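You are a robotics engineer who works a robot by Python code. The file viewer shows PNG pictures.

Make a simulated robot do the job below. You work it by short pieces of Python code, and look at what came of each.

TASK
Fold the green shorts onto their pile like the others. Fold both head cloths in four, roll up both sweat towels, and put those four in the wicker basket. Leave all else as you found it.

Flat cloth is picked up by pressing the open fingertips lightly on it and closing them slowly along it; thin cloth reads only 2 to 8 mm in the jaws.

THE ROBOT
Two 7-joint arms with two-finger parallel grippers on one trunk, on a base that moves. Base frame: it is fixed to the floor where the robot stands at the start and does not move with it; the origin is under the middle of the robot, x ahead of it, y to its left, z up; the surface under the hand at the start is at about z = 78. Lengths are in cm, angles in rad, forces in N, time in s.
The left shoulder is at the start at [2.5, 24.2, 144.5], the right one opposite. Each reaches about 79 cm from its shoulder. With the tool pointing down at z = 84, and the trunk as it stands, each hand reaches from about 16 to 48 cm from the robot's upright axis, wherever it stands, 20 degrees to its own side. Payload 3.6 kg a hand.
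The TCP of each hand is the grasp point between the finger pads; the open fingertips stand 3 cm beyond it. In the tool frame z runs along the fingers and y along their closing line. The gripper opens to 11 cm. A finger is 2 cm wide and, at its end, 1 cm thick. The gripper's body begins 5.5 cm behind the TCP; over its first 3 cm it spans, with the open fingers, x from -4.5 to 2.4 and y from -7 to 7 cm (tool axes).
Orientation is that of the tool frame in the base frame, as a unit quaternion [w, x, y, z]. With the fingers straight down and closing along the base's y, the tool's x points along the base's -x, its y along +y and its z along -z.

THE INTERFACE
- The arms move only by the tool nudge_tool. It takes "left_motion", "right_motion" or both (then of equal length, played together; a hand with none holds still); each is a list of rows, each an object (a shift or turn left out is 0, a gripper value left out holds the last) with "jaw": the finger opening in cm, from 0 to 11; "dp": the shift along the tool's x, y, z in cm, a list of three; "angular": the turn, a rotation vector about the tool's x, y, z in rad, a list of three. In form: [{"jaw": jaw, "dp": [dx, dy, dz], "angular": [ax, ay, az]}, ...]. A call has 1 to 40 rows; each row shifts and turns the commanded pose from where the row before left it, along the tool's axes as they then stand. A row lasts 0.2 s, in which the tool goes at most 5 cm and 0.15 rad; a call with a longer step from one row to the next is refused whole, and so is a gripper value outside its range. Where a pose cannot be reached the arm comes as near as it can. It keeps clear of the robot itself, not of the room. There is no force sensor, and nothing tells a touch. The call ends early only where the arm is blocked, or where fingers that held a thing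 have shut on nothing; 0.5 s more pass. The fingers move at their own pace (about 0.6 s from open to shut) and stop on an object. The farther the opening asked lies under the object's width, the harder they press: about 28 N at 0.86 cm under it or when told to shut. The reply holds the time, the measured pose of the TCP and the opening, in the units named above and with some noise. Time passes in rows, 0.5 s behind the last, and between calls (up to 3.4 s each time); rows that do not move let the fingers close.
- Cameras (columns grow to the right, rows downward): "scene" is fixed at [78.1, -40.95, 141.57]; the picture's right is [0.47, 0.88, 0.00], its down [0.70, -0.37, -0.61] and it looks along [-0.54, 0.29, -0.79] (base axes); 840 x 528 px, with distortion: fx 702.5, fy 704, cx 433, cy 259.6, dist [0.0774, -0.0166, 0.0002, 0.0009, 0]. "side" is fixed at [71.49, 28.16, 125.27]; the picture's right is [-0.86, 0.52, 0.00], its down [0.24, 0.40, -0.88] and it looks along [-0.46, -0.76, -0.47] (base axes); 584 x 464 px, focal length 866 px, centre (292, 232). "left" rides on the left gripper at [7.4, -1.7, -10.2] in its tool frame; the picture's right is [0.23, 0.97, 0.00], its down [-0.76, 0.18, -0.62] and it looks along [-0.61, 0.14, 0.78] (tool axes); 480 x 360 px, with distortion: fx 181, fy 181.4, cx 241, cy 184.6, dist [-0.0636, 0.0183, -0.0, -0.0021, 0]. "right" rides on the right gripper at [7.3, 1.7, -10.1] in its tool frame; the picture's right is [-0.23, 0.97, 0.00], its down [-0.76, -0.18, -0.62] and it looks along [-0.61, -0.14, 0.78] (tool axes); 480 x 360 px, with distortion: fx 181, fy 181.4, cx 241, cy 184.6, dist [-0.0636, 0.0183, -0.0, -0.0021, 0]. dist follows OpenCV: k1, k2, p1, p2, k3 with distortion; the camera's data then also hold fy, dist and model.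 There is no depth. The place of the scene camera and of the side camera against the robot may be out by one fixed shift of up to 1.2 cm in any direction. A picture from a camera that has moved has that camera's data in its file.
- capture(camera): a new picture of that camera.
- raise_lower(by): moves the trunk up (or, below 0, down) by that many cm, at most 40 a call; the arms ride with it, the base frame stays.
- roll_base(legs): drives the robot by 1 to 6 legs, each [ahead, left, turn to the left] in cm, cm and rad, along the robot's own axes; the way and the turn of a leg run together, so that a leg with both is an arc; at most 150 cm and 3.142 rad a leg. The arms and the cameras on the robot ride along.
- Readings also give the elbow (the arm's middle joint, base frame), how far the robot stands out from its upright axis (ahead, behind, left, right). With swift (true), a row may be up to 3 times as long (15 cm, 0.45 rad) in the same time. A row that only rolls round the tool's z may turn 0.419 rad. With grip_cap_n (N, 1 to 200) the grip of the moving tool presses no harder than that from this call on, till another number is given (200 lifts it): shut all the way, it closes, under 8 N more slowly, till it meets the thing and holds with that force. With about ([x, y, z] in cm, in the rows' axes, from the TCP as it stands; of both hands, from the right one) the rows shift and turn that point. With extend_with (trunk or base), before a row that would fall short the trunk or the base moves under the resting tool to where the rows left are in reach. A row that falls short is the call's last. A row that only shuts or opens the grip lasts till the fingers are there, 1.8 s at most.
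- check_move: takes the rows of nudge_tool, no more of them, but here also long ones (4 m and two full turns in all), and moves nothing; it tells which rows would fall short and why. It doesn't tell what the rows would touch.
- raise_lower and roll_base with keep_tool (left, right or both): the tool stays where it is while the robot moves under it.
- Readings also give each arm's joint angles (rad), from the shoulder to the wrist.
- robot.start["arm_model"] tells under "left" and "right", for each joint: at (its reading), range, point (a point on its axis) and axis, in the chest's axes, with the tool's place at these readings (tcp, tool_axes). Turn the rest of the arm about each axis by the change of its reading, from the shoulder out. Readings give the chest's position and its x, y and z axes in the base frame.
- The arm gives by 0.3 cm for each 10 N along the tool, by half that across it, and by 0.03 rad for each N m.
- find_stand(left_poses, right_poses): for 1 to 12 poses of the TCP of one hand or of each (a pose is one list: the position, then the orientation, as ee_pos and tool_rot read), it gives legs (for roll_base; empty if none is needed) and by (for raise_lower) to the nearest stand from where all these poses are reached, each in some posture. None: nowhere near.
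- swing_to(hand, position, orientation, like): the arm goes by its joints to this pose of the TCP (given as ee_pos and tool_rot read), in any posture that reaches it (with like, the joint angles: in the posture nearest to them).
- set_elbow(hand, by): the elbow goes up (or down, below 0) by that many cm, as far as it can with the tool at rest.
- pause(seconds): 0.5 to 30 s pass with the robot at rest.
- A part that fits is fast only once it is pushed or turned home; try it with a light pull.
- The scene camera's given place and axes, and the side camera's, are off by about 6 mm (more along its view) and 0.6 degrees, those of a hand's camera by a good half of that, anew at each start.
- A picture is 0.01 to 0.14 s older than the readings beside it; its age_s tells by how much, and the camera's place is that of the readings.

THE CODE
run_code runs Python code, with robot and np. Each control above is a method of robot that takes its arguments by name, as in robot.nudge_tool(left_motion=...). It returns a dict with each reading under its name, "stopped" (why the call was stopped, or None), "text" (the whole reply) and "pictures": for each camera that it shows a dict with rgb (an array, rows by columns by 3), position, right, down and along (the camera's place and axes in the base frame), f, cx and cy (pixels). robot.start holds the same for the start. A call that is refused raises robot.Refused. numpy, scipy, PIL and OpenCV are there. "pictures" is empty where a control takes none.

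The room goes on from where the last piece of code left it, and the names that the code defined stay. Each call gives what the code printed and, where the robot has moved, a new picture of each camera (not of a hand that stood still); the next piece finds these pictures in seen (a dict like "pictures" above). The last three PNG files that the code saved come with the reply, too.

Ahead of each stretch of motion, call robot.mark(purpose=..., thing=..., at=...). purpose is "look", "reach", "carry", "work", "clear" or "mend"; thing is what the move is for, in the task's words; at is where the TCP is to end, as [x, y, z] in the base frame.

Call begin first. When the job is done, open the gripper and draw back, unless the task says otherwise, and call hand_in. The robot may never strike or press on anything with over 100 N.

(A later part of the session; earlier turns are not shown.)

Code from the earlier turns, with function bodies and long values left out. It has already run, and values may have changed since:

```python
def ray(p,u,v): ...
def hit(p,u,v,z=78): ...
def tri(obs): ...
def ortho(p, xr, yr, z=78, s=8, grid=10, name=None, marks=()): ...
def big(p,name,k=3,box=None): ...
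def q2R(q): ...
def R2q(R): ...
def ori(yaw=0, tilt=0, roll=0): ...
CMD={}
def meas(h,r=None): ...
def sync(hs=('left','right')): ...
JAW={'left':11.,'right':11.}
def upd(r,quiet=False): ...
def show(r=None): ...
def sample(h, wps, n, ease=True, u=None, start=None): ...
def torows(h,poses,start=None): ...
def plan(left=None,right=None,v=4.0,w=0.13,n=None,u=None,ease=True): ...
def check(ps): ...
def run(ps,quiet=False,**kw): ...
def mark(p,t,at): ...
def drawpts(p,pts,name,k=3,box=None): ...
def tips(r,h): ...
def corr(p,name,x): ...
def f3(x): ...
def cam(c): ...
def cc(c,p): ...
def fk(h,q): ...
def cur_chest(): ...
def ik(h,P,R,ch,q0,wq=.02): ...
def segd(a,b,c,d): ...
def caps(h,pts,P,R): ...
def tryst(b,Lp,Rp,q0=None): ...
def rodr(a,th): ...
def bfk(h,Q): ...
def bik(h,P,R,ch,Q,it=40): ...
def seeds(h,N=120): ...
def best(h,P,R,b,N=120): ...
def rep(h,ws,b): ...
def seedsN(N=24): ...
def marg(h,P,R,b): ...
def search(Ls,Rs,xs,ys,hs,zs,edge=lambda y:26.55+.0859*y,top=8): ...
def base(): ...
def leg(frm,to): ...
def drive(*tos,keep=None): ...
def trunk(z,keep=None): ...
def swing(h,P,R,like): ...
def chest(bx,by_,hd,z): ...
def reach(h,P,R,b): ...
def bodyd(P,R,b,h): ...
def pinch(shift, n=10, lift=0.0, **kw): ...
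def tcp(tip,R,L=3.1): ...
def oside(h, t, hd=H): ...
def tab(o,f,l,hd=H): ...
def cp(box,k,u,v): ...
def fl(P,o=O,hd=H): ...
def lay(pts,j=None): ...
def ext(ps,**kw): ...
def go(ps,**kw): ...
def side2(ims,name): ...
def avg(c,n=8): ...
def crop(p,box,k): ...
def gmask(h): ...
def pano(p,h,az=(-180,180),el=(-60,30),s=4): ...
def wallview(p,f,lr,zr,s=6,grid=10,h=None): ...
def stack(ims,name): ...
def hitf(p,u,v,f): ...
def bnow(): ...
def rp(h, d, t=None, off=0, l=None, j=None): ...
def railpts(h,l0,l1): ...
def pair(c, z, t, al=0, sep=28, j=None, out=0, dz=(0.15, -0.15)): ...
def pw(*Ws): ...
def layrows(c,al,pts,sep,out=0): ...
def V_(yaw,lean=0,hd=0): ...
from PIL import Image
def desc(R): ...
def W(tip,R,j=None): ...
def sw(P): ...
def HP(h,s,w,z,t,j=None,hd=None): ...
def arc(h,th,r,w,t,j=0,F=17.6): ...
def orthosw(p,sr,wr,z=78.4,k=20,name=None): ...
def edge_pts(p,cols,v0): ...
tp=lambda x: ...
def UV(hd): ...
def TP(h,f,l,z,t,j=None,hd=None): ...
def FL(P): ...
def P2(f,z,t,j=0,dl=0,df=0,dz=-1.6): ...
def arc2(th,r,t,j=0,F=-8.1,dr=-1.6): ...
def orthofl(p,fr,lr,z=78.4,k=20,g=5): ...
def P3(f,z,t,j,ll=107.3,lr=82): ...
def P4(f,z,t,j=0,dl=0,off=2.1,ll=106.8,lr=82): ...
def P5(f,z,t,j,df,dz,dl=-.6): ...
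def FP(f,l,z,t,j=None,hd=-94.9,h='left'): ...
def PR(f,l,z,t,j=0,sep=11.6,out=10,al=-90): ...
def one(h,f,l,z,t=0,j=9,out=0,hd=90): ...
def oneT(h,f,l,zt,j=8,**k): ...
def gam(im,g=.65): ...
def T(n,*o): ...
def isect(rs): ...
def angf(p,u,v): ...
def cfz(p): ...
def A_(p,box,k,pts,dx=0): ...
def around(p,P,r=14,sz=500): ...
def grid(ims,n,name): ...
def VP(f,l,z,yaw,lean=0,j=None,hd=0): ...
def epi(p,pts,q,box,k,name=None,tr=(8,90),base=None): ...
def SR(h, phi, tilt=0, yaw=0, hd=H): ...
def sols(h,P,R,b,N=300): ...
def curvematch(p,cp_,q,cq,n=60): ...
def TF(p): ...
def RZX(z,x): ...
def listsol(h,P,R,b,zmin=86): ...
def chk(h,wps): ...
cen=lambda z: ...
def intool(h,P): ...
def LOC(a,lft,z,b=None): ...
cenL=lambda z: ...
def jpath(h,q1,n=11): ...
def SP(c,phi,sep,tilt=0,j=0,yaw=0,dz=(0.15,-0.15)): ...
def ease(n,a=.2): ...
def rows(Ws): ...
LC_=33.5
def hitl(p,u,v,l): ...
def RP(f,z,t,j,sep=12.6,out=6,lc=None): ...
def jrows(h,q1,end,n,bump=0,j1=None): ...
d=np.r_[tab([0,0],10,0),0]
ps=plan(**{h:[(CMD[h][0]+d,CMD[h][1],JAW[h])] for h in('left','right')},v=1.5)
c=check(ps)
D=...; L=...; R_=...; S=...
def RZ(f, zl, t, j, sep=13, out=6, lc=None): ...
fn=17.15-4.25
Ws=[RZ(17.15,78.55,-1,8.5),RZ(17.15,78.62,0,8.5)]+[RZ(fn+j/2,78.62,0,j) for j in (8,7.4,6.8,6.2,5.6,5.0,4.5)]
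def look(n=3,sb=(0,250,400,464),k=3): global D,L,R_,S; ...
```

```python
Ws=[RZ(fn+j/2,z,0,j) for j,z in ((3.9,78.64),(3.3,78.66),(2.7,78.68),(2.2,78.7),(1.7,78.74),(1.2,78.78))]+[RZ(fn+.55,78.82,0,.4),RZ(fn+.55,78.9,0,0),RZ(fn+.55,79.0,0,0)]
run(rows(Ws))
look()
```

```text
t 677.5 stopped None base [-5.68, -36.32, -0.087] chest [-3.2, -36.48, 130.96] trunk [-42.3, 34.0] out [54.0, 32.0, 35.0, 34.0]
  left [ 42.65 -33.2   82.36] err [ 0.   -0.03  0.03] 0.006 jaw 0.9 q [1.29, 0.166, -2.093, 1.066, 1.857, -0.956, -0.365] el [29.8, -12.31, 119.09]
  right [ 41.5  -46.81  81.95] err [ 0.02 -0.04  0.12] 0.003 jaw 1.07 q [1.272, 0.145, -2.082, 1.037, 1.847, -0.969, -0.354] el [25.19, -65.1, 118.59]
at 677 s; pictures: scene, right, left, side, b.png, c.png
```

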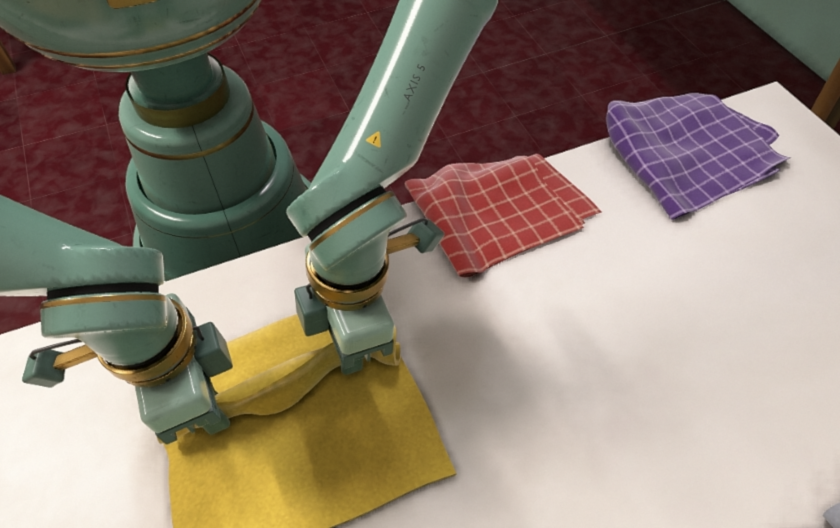

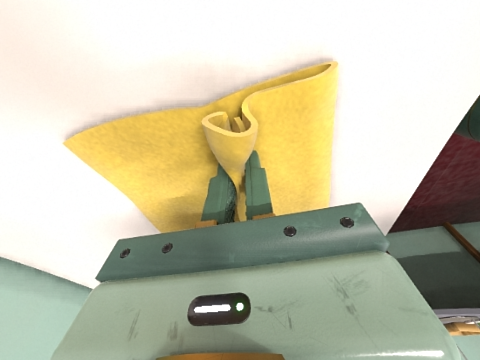

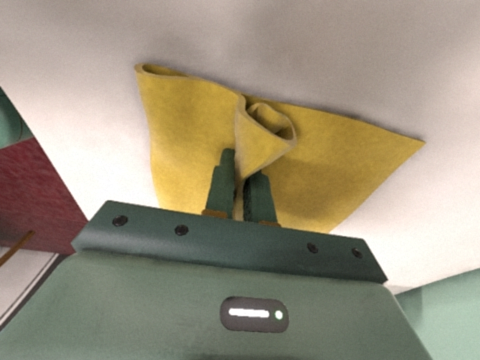

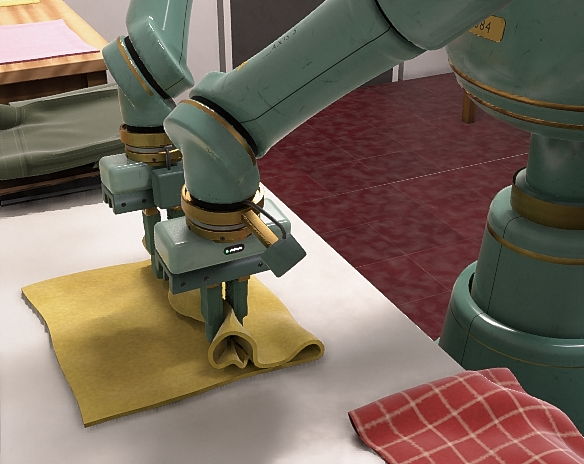

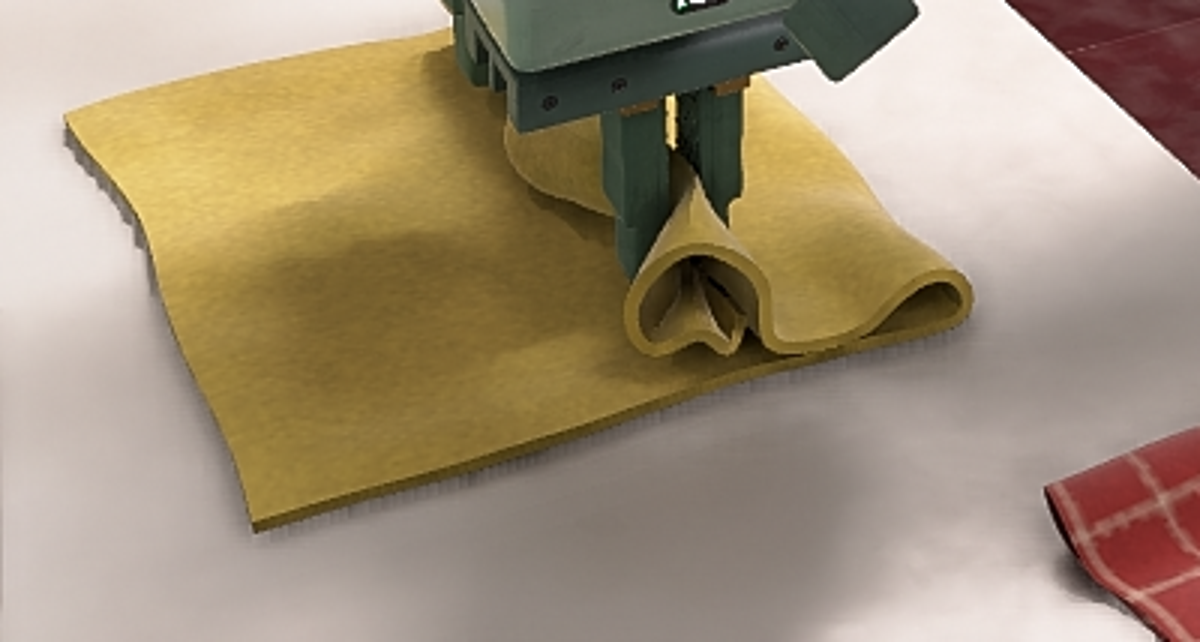

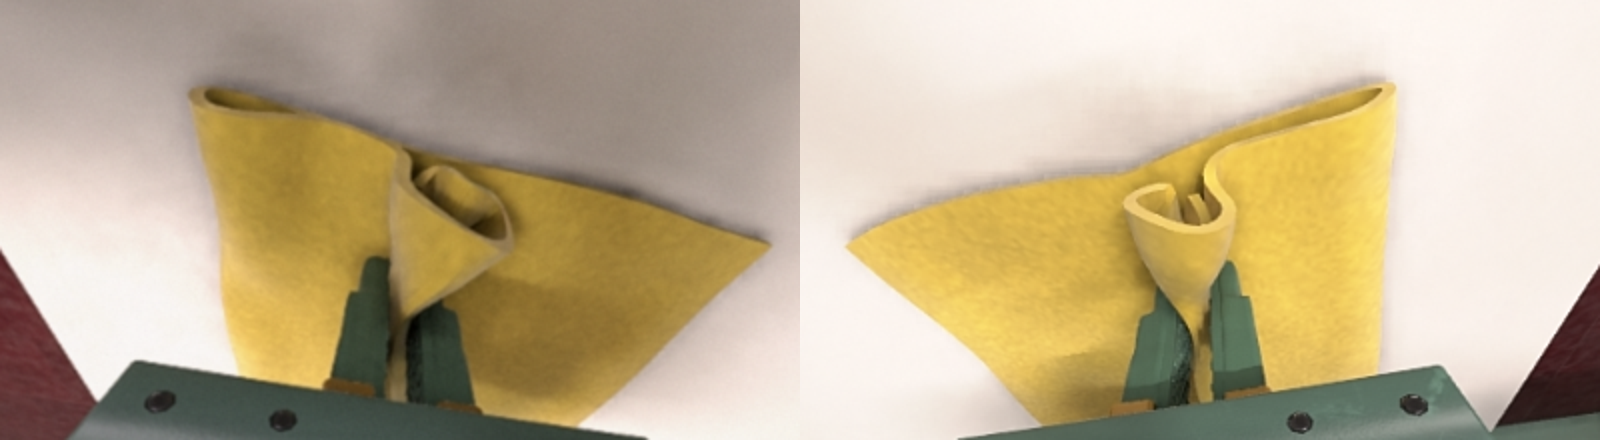

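```python
ps=plan(**pw(RZ(12.8,80.2,0,0),RZ(8,81.2,0,0),RZ(2,81.0,0,0),RZ(-1.2,79.9,-2,0)),v=1.8)
print(len(ps['left']))
mark('work','yellow sweat towel',ps['right'][-1][0])
go(ps)
look(sb=(60,200,480,464),k=2.8)
```

```text
12
every row is in reach
t 680.4 stopped None base [-5.68, -36.32, -0.087] chest [-3.21, -36.49, 130.95] trunk [-42.3, 34.0] out [41.0, 32.0, 39.0, 38.0]
  left [ 28.09 -31.97  83.3 ] err [-0.07 -0.04  0.07] 0.003 jaw 0.88 q [1.339, 0.316, -2.21, 1.714, 1.388, -0.956, 0.312] el [29.92, -7.52, 120.52]
  right [ 26.99 -45.59  82.87] err [-0.   -0.06  0.14] 0.002 jaw 1.07 q [1.328, 0.293, -2.21, 1.688, 1.398, -0.955, 0.309] el [24.7, -69.89, 120.09]
at 680 s; pictures: scene, right, left, side, b.png, c.png
```

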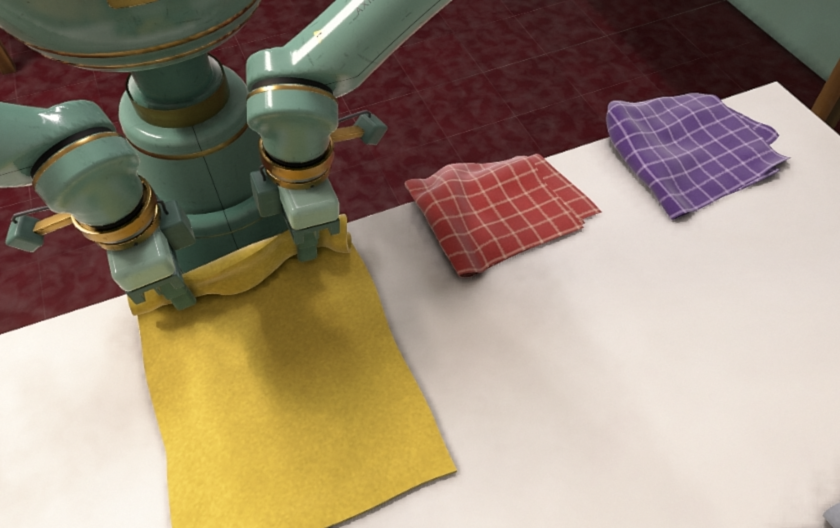

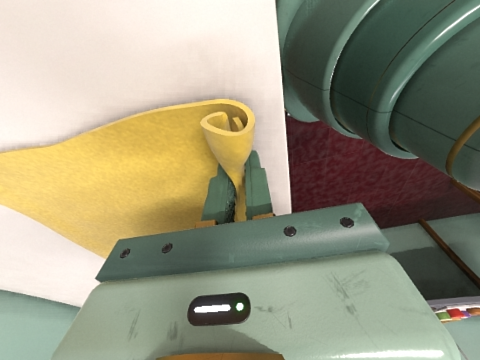

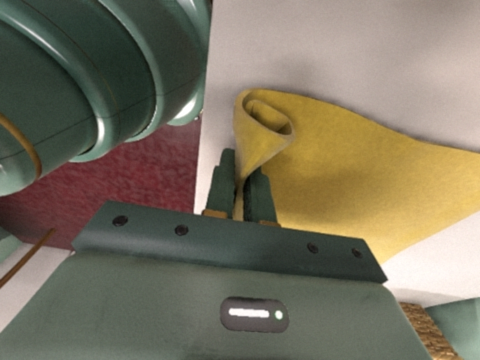

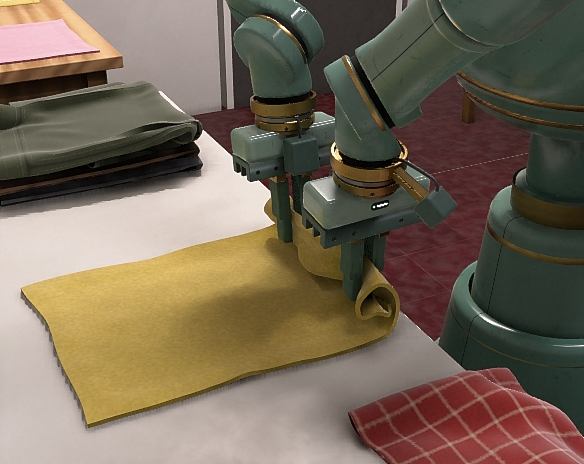

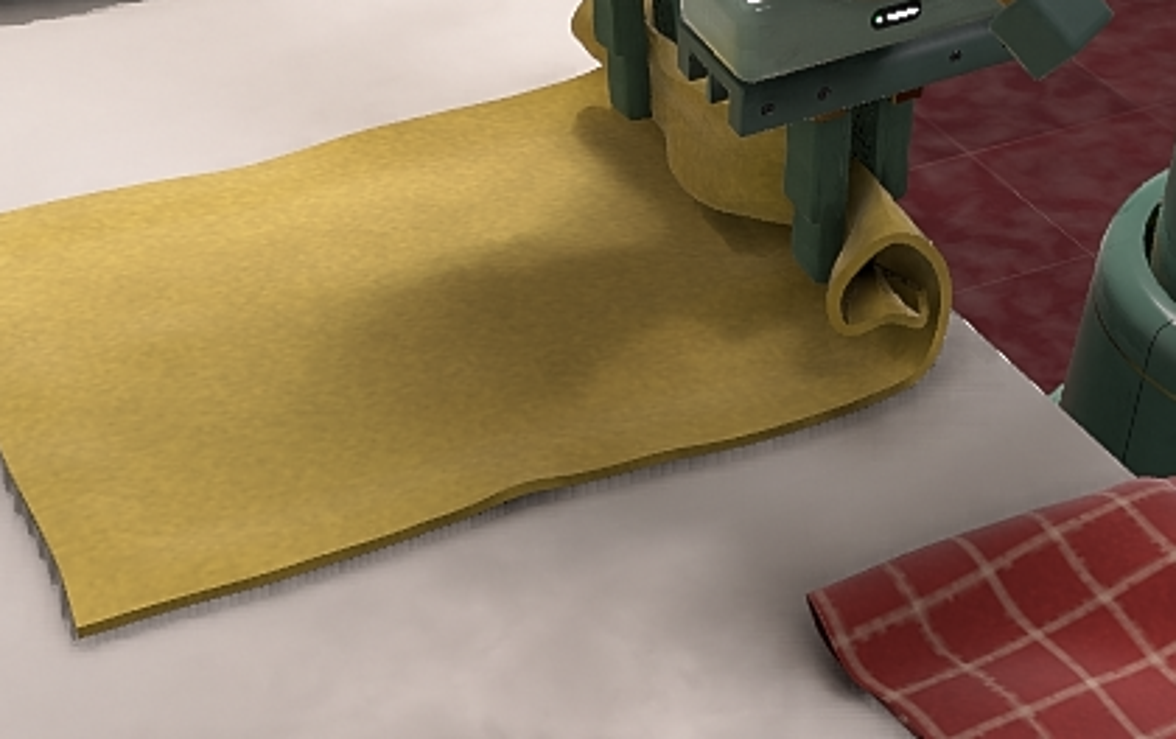

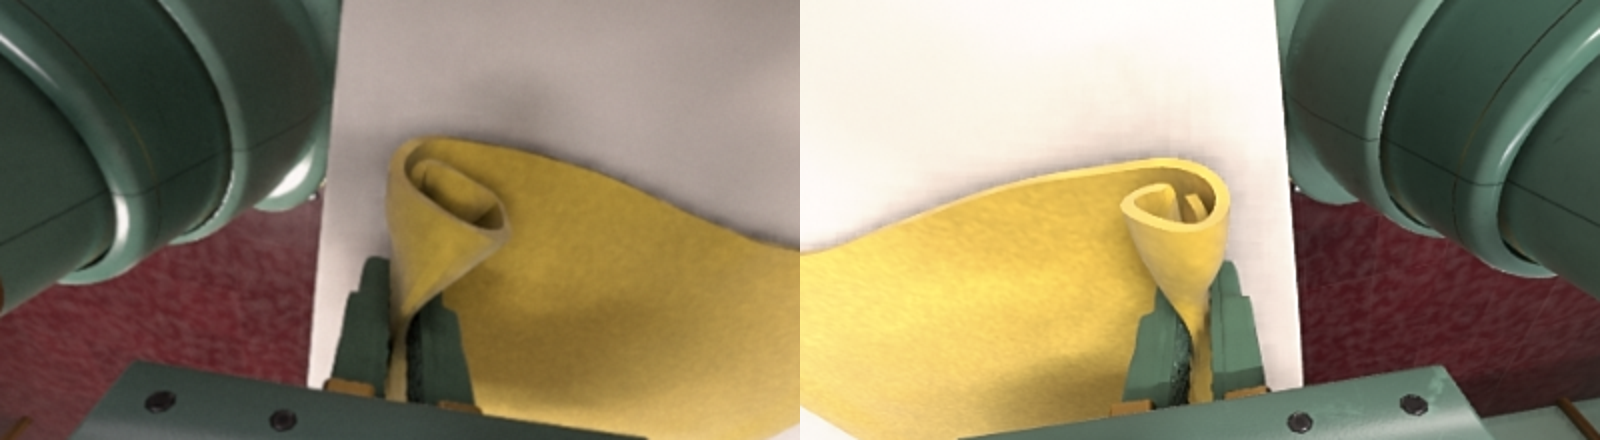

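```python
def NT(fN,zN,t,j,jw=None,**kw):
    # pose by the inner edge of the near fingertip; j: true opening, jw: opening asked
    a=np.radians(t); return RZ(fN+j/2*np.cos(a),zN+j/2*np.sin(a),t,j if jw is None else jw,**kw)
ps=plan(**pw(RZ(-0.9,79.25,-16,0),RZ(-0.3,79.25,-35,0)),v=1.5,w=.12)
ps=ext(ps,**pw(NT(-0.6,79.75,-35,1.5),NT(0.3,80.6,-35,2.4),NT(1.8,81.2,-32,3.6)),n=6,ease=False)
print(len(ps['left']))
mark('work','yellow sweat towel',ps['right'][-1][0])
go(ps)
look(sb=(60,200,480,464),k=2.8)
```

```text
13
every row is in reach
t 683.3 stopped None base [-5.68, -36.32, -0.087] chest [-3.19, -36.48, 130.95] trunk [-42.3, 34.0] out [55.0, 32.0, 33.0, 32.0]
  left [ 34.19 -32.5   83.17] err [ 0.   -0.05  0.06] 0.003 jaw 3.59 q [1.18, 0.11, -1.969, 0.859, 2.443, -1.536, -0.456] el [28.4, -14.1, 116.2]
  right [ 33.02 -46.09  82.72] err [-0.   -0.04  0.11] 0.008 jaw 3.61 q [1.161, 0.082, -1.958, 0.81, 2.443, -1.55, -0.456] el [24.01, -62.9, 115.71]
at 683 s; pictures: scene, right, left, side, b.png, c.png
```

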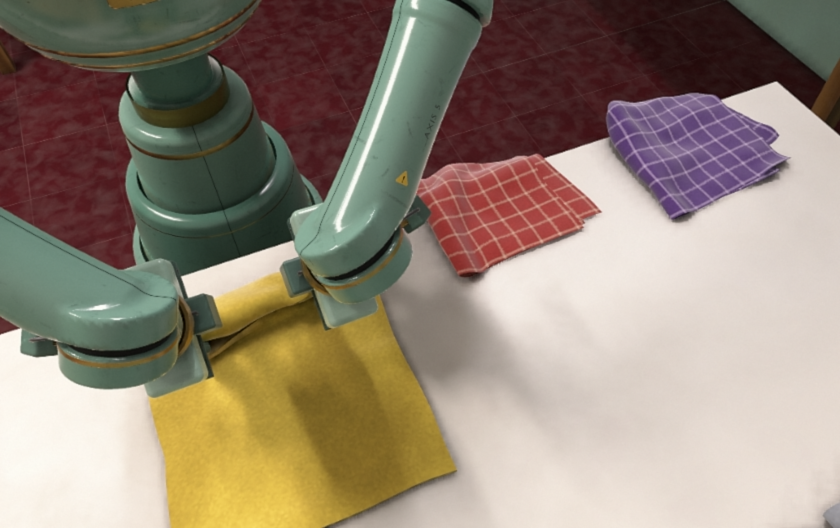

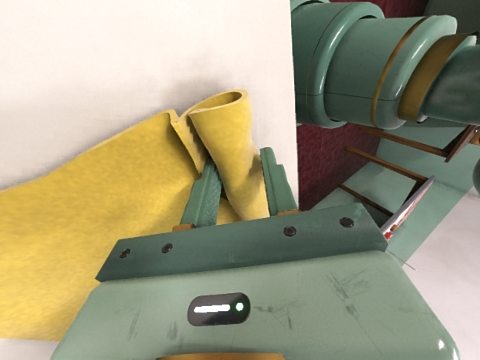

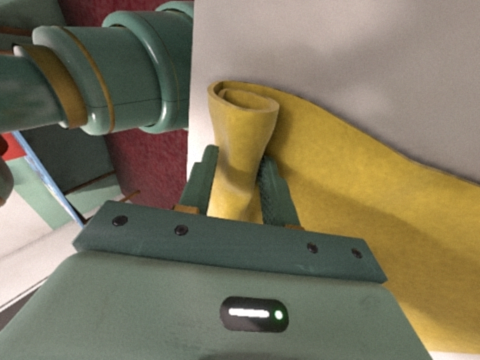

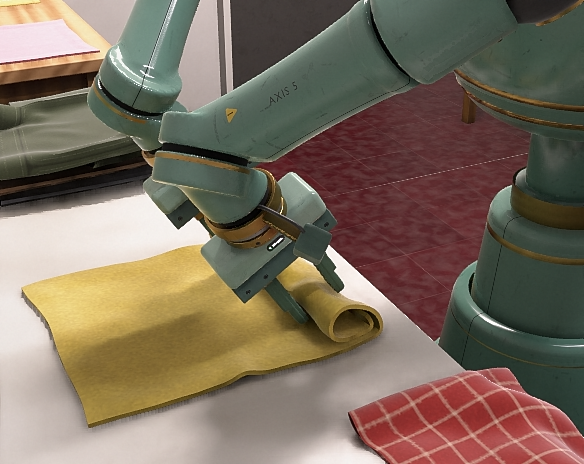

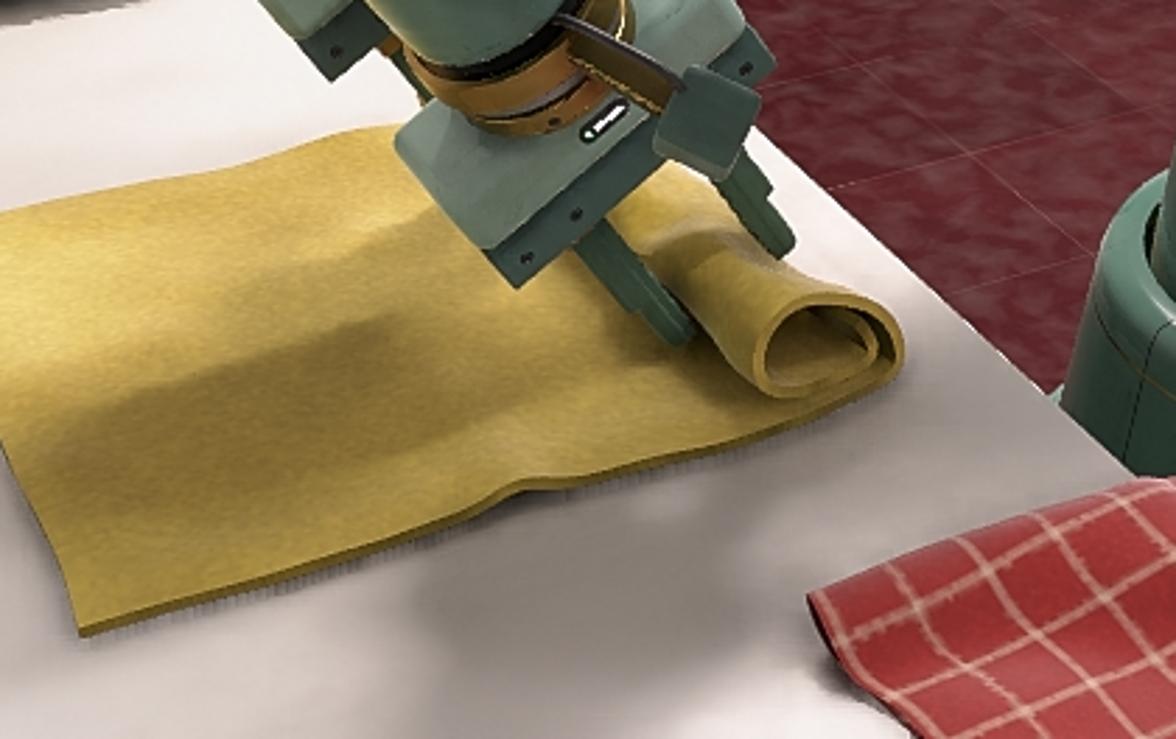

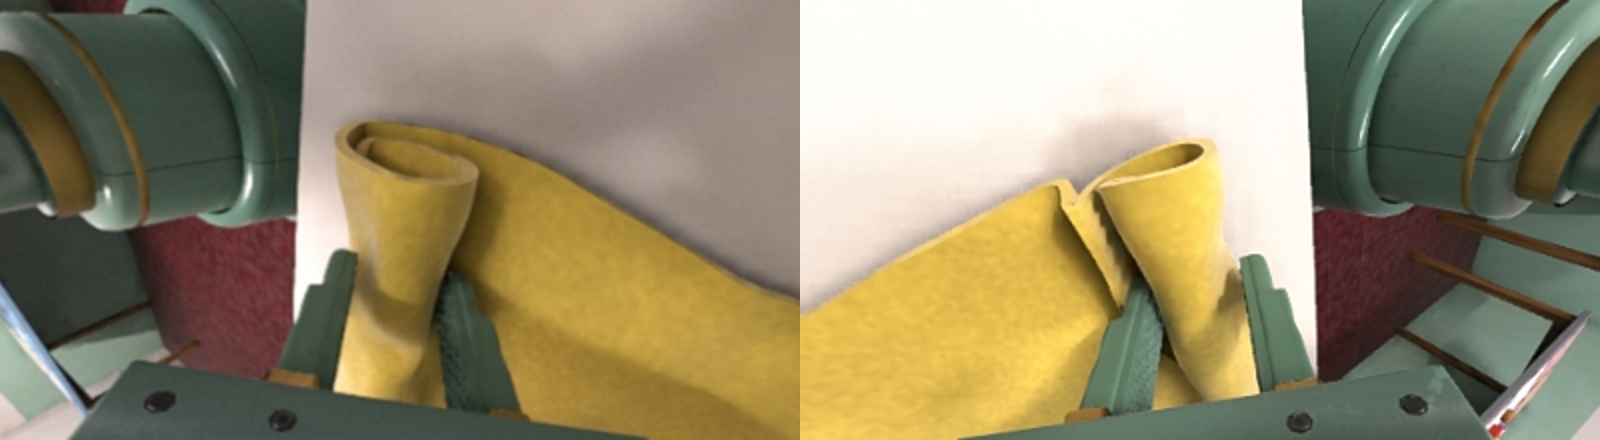

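```python
R_=avg('right',8); S=avg('scene',8); L=avg('left',8)
big(R_,'a.png',8,(150,70,290,230)); big(S,'b.png',5,(130,250,390,410)); big(L,'c.png',8,(180,60,320,220))
```

```text
at 683 s; pictures: a.png, b.png, c.png
```

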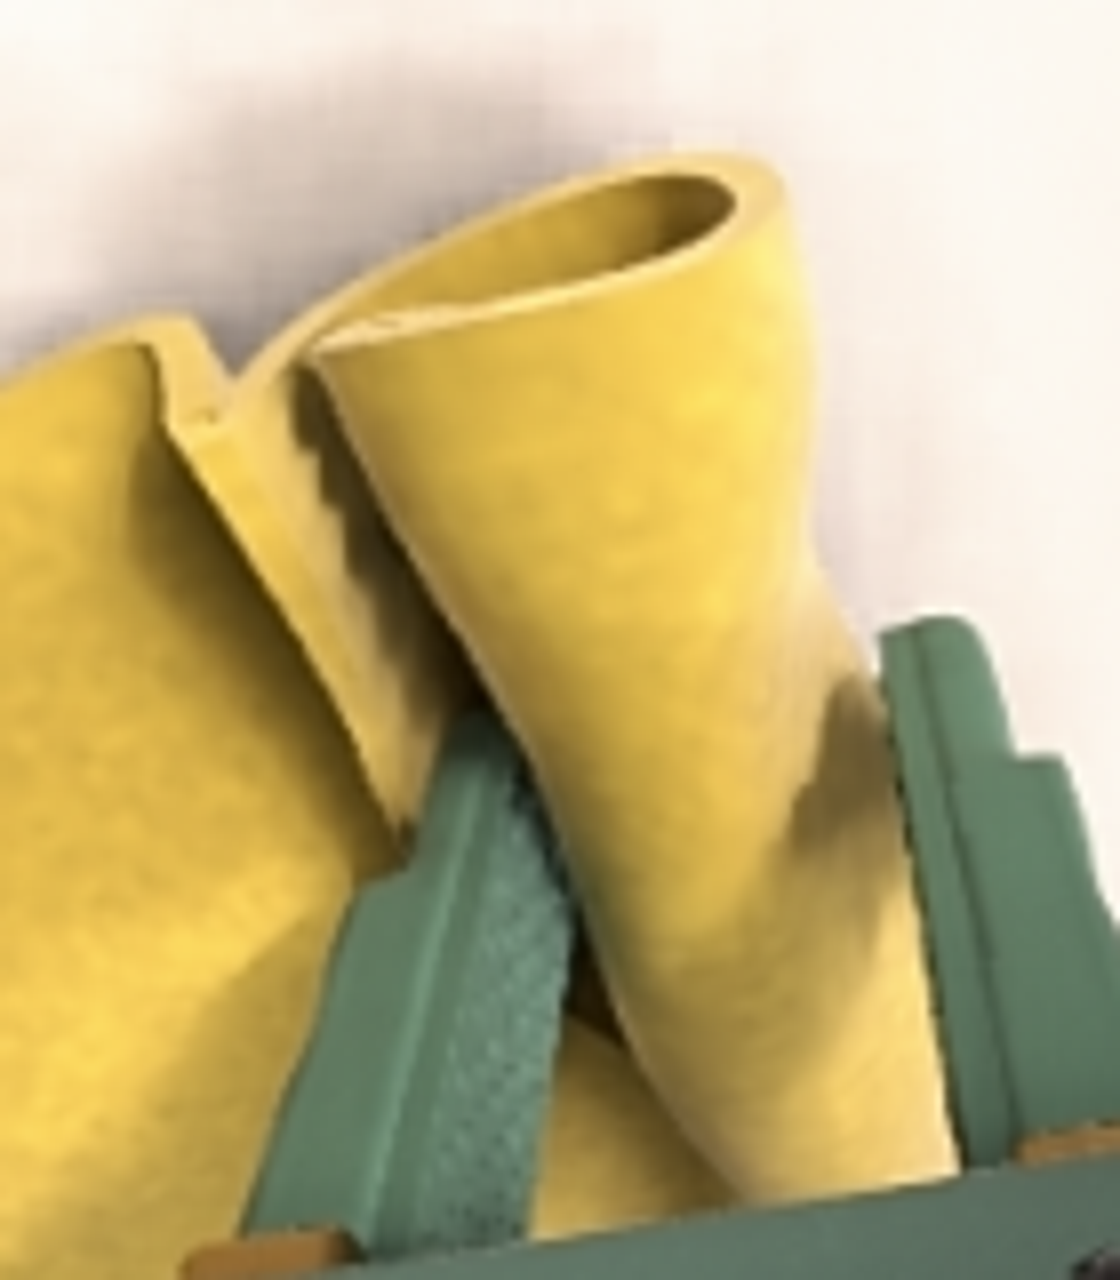

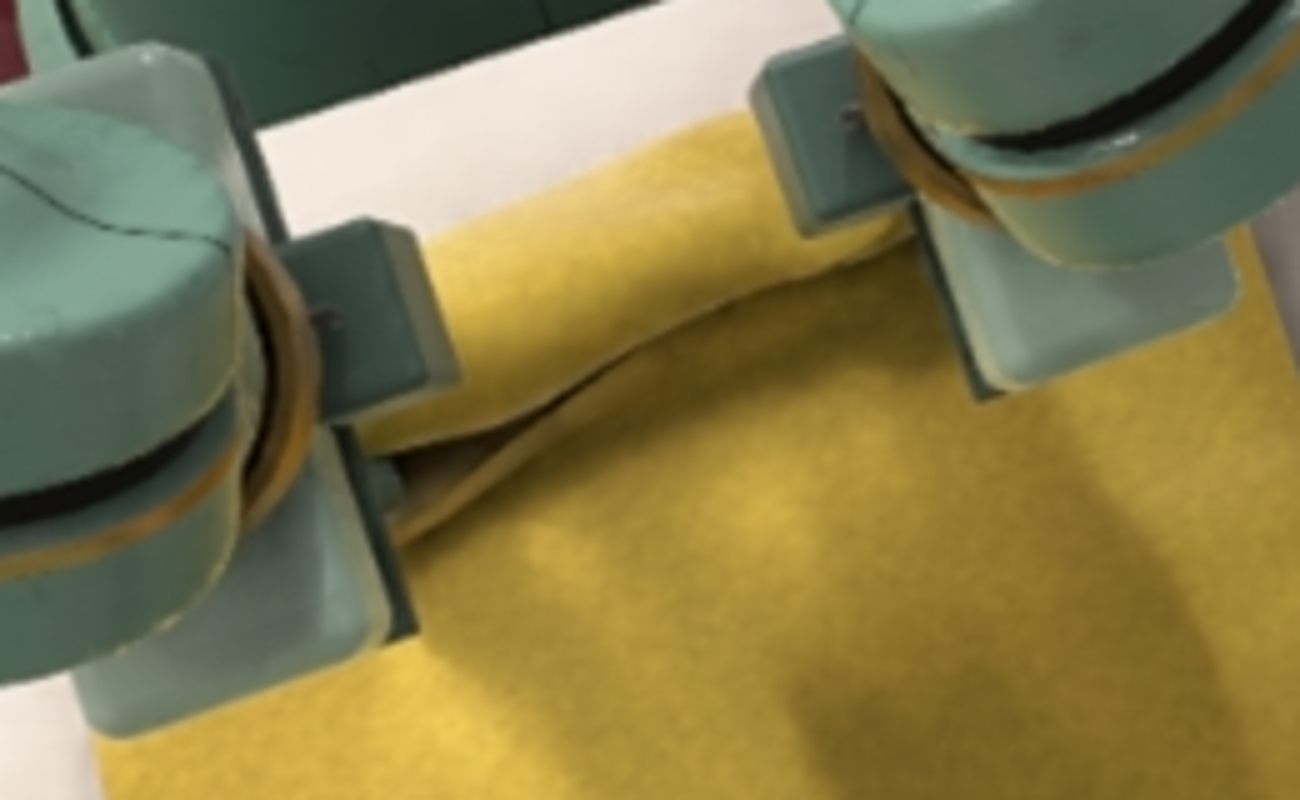

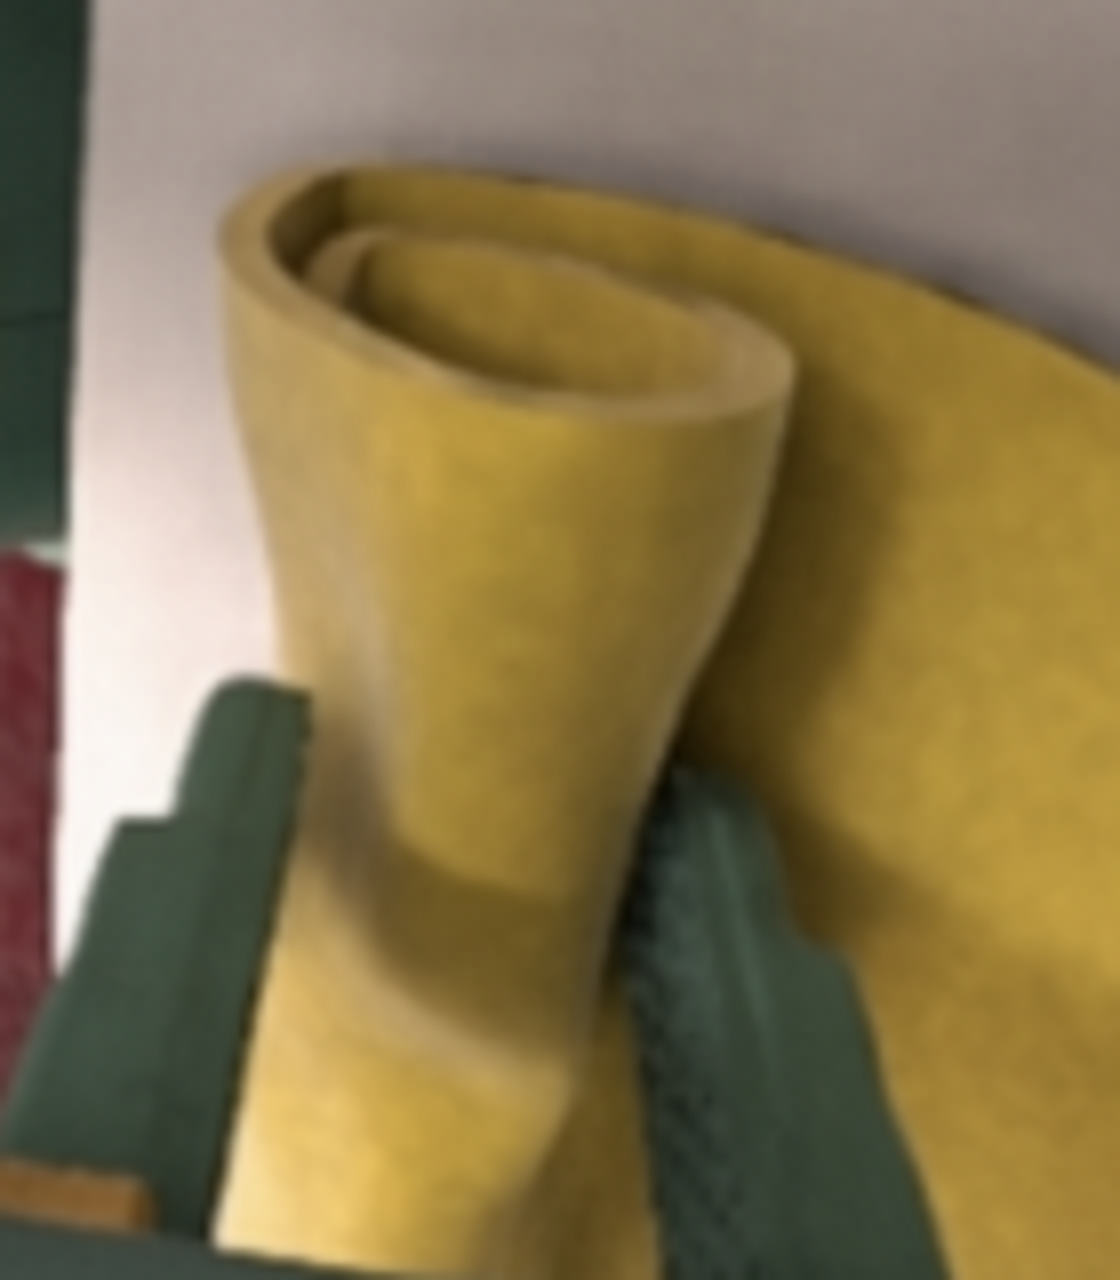

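```python
for n,(u,v) in dict(ridgetop=(172,123),foot=(170,109.5),rear=(247.5,94),nose=(189,114),bottom=(225,90),top=(215,108)).items():
    print(n,[hitl(R_,u,v,l) for l in(20.5,21.5,22.5)])
print(FL(hit(R_,170,109.5,77.9)),FL(hit(R_,100,143,77.9)),FL(hit(R_,30,178,77.9)))
for n,(u,v) in dict(rear=(207.5,89),nose=(279,106),bottom=(228,80.5),top=(245,111)).items():
    print(n,[hitl(L,u,v,l) for l in(45,46,47)])
D=avg('side',4)
for n,(u,v) in dict(rear=(60+905/2.8,200+350/2.8),nose=(60+752/2.8,200+365/2.8),bottom=(60+830/2.8,200+418/2.8),top=(60+830/2.8,200+292/2.8)).items():
    print(n,[hitl(D,u,v,l) for l in(45,46,47)])
Image.fromarray(orthofl(S,(-8,32),(14,52),78.2,22)).save('a.png')
Image.fromarray(orthofl(R_,(-8,32),(14,52),78.2,22)).save('b.png')
```

```text
ridgetop [array([ 7.3, 20.5, 83.3]), array([ 7. , 21.5, 80.3]), array([ 6.6, 22.5, 77.2])]
foot [array([ 6.8, 20.5, 81.2]), array([ 6.3, 21.5, 77.5]), array([ 5.7, 22.5, 73.7])]
rear [array([ 3.7, 20.5, 84.2]), array([ 2. , 21.5, 81.5]), array([ 0.4, 22.5, 78.8])]
nose [array([ 6.4, 20.5, 83.2]), array([ 5.7, 21.5, 80.2]), array([ 5. , 22.5, 77.1])]
bottom [array([ 3.8, 20.5, 82.2]), array([ 2.2, 21.5, 78.8]), array([ 0.6, 22.5, 75.4])]
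top [array([ 5.4, 20.5, 84. ]), array([ 4.3, 21.5, 81.2]), array([ 3.3, 22.5, 78.4])]
[ 6.3 21.4 77.9] [11.4 21.4 77.9] [15.6 21.4 77.9]
rear [array([ 0.6, 45. , 82.2]), array([ 2.6, 46. , 84.6]), array([ 4.6, 47. , 87.1])]
nose [array([ 4.7, 45. , 79.5]), array([ 5.7, 46. , 82.6]), array([ 6.6, 47. , 85.7])]
bottom [array([-0., 45., 79.]), array([ 2.1, 46. , 82.3]), array([ 4.3, 47. , 85.5])]
top [array([ 3.9, 45. , 82.7]), array([ 5.1, 46. , 85. ]), array([ 6.2, 47. , 87.3])]
rear [array([-1.3, 45. , 79.1]), array([-0.7, 46. , 79.9]), array([-0. , 47. , 80.8])]
nose [array([ 4.6, 45. , 80.3]), array([ 5.2, 46. , 81.1]), array([ 5.7, 47. , 81.9])]
bottom [array([ 1.6, 45. , 77.2]), array([ 2.2, 46. , 78.1]), array([ 2.8, 47. , 78.9])]
top [array([ 1.8, 45. , 82.4]), array([ 2.4, 46. , 83.1]), array([ 2.9, 47. , 83.9])]
at 683 s; pictures: a.png, b.png
```

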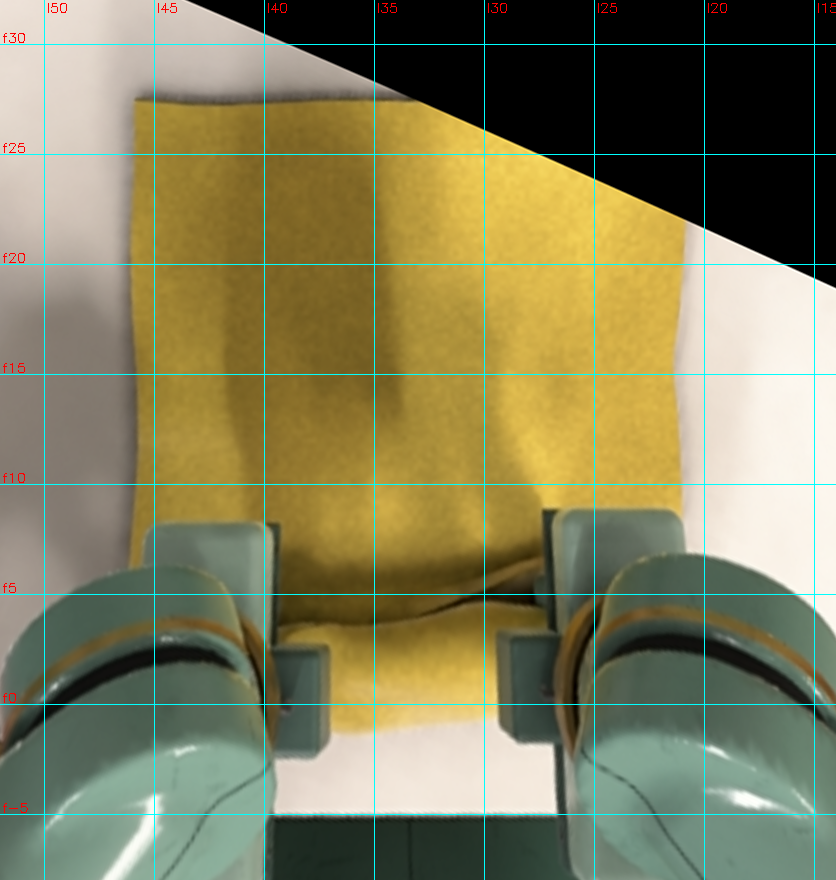

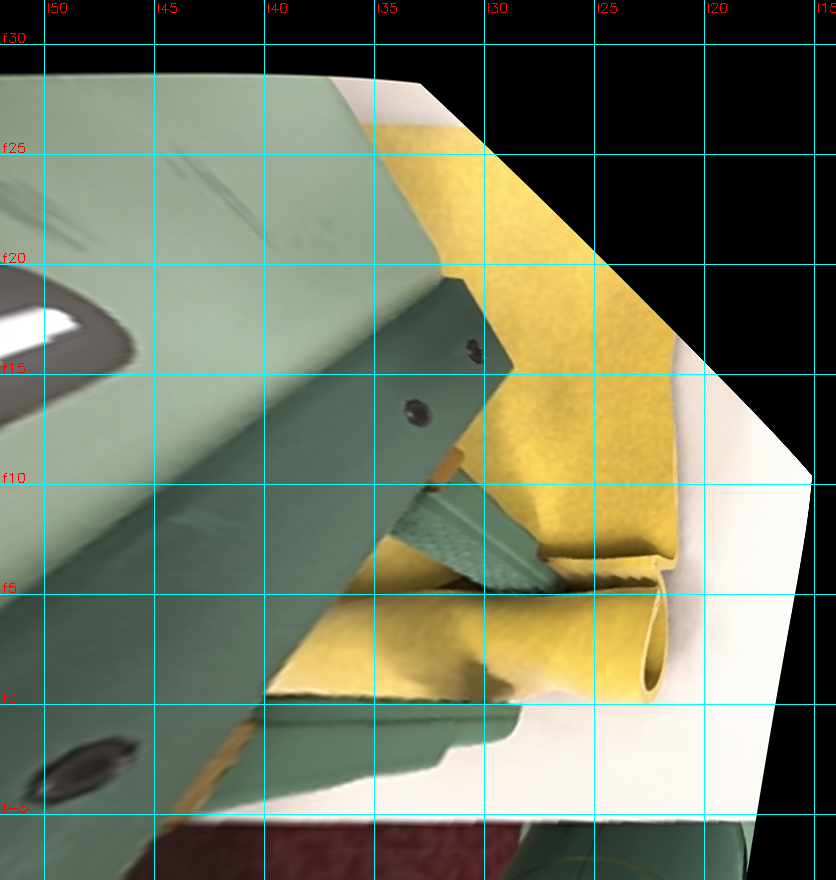

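```python
ps=plan(right=[NT(1.7,80.55,-32,3.6)['right'],NT(0.6,80.5,-32,3.6)['right'],NT(-1.3,80.5,-32,3.6)['right']],v=.7)
mark('mend','yellow sweat towel',ps['right'][-1][0])
go(ps)
look(sb=(60,200,480,464),k=2.8)
```

```text
every row is in reach
t 685.4 stopped None base [-5.68, -36.32, -0.087] chest [-3.22, -36.47, 130.95] trunk [-42.3, 34.0] out [55.0, 32.0, 33.0, 34.0]
  left [ 34.17 -32.47  83.12] err [-0.02 -0.02  0.01] 0.003 jaw 3.59 q [1.178, 0.11, -1.969, 0.855, 2.442, -1.536, -0.457] el [28.41, -14.1, 116.09]
  right [ 30.09 -45.83  82.19] err [ 0.16 -0.05  0.28] 0.008 jaw 3.6 q [1.164, 0.159, -1.979, 1.012, 2.353, -1.438, -0.382] el [23.8, -65.31, 115.79]
at 685 s; pictures: scene, right, side, b.png, c.png
```

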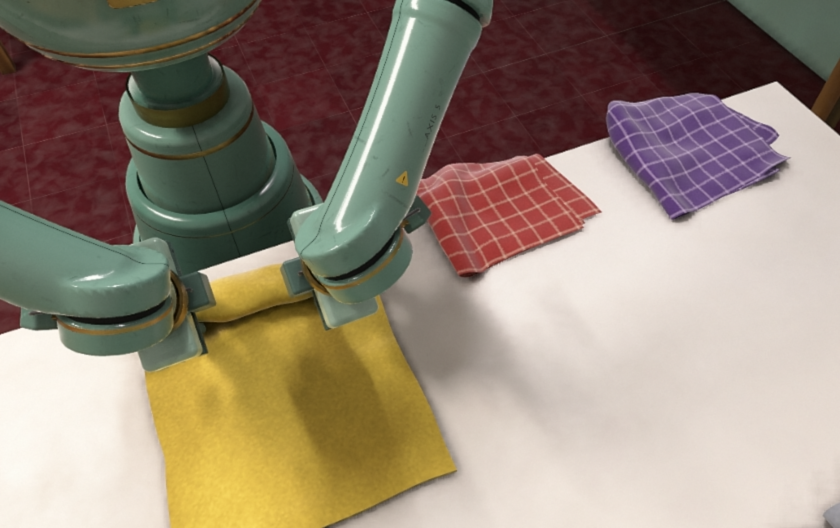

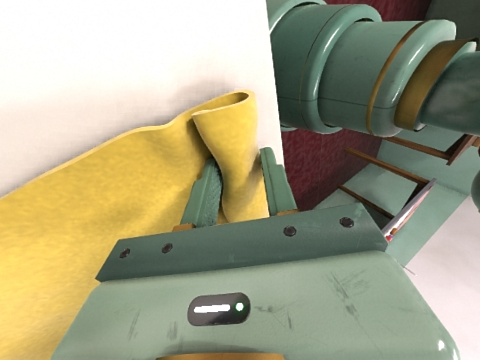

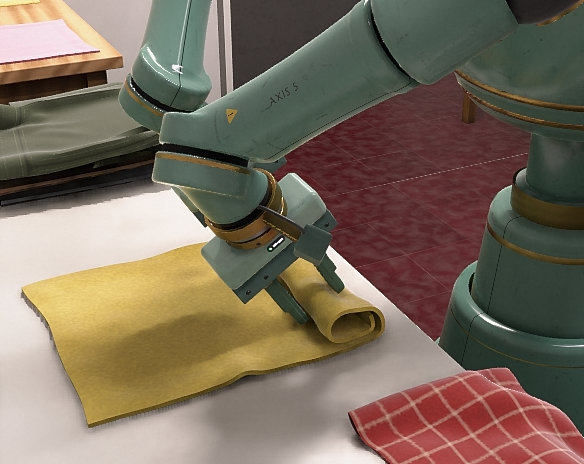

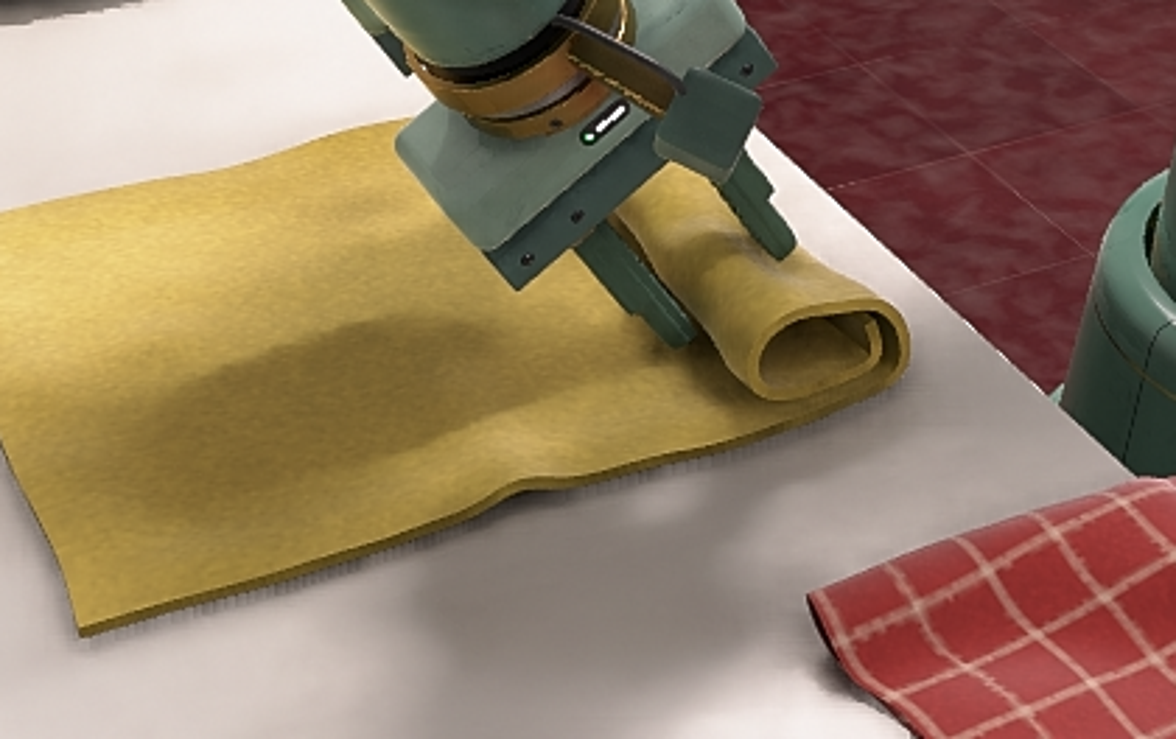

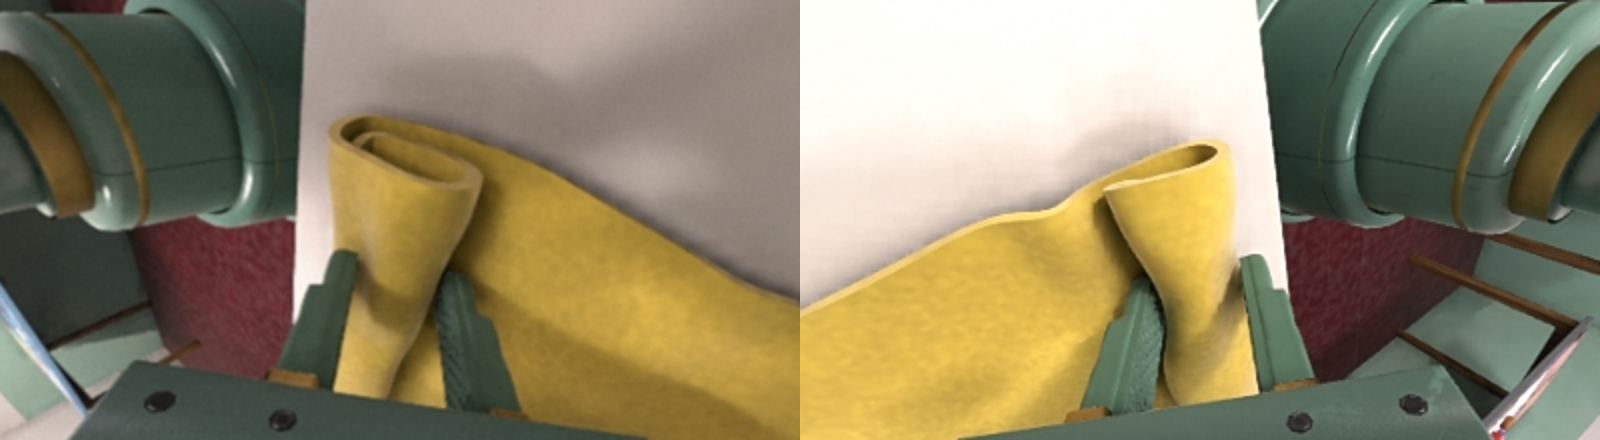

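```python
ps=plan(left=[NT(1.8,81.0,-22,4.2)['left'],NT(2.2,80.75,-12,5)['left'],NT(3.4,80.6,-5,5.6)['left'],NT(5.5,80.5,0,6)['left']],
        right=[NT(-1.0,80.8,-22,4.2)['right'],NT(0.3,80.8,-12,5)['right'],NT(2.4,80.6,-5,5.6)['right'],NT(5.2,80.5,0,6)['right']],u=[0,.25,.5,.75,1],n=9)
mark('work','yellow sweat towel',ps['right'][-1][0])
go(ps)
look(sb=(60,200,480,464),k=2.8)
```

```text
every row is in reach
t 687.7 stopped None base [-5.68, -36.32, -0.087] chest [-3.21, -36.5, 130.95] trunk [-42.3, 34.0] out [48.0, 32.0, 38.0, 37.0]
  left [ 37.73 -32.76  83.92] err [ 0.02 -0.01  0.09] 0.006 jaw 5.8 q [1.36, 0.253, -2.145, 1.388, 1.663, -0.941, -0.07] el [30.41, -9.61, 121.1]
  right [ 36.27 -46.45  83.43] err [ 0.02 -0.13  0.1 ] 0.003 jaw 5.99 q [1.33, 0.244, -2.119, 1.37, 1.653, -0.963, -0.059] el [25.2, -68.29, 120.3]
at 688 s; pictures: scene, right, left, side, b.png, c.png
```

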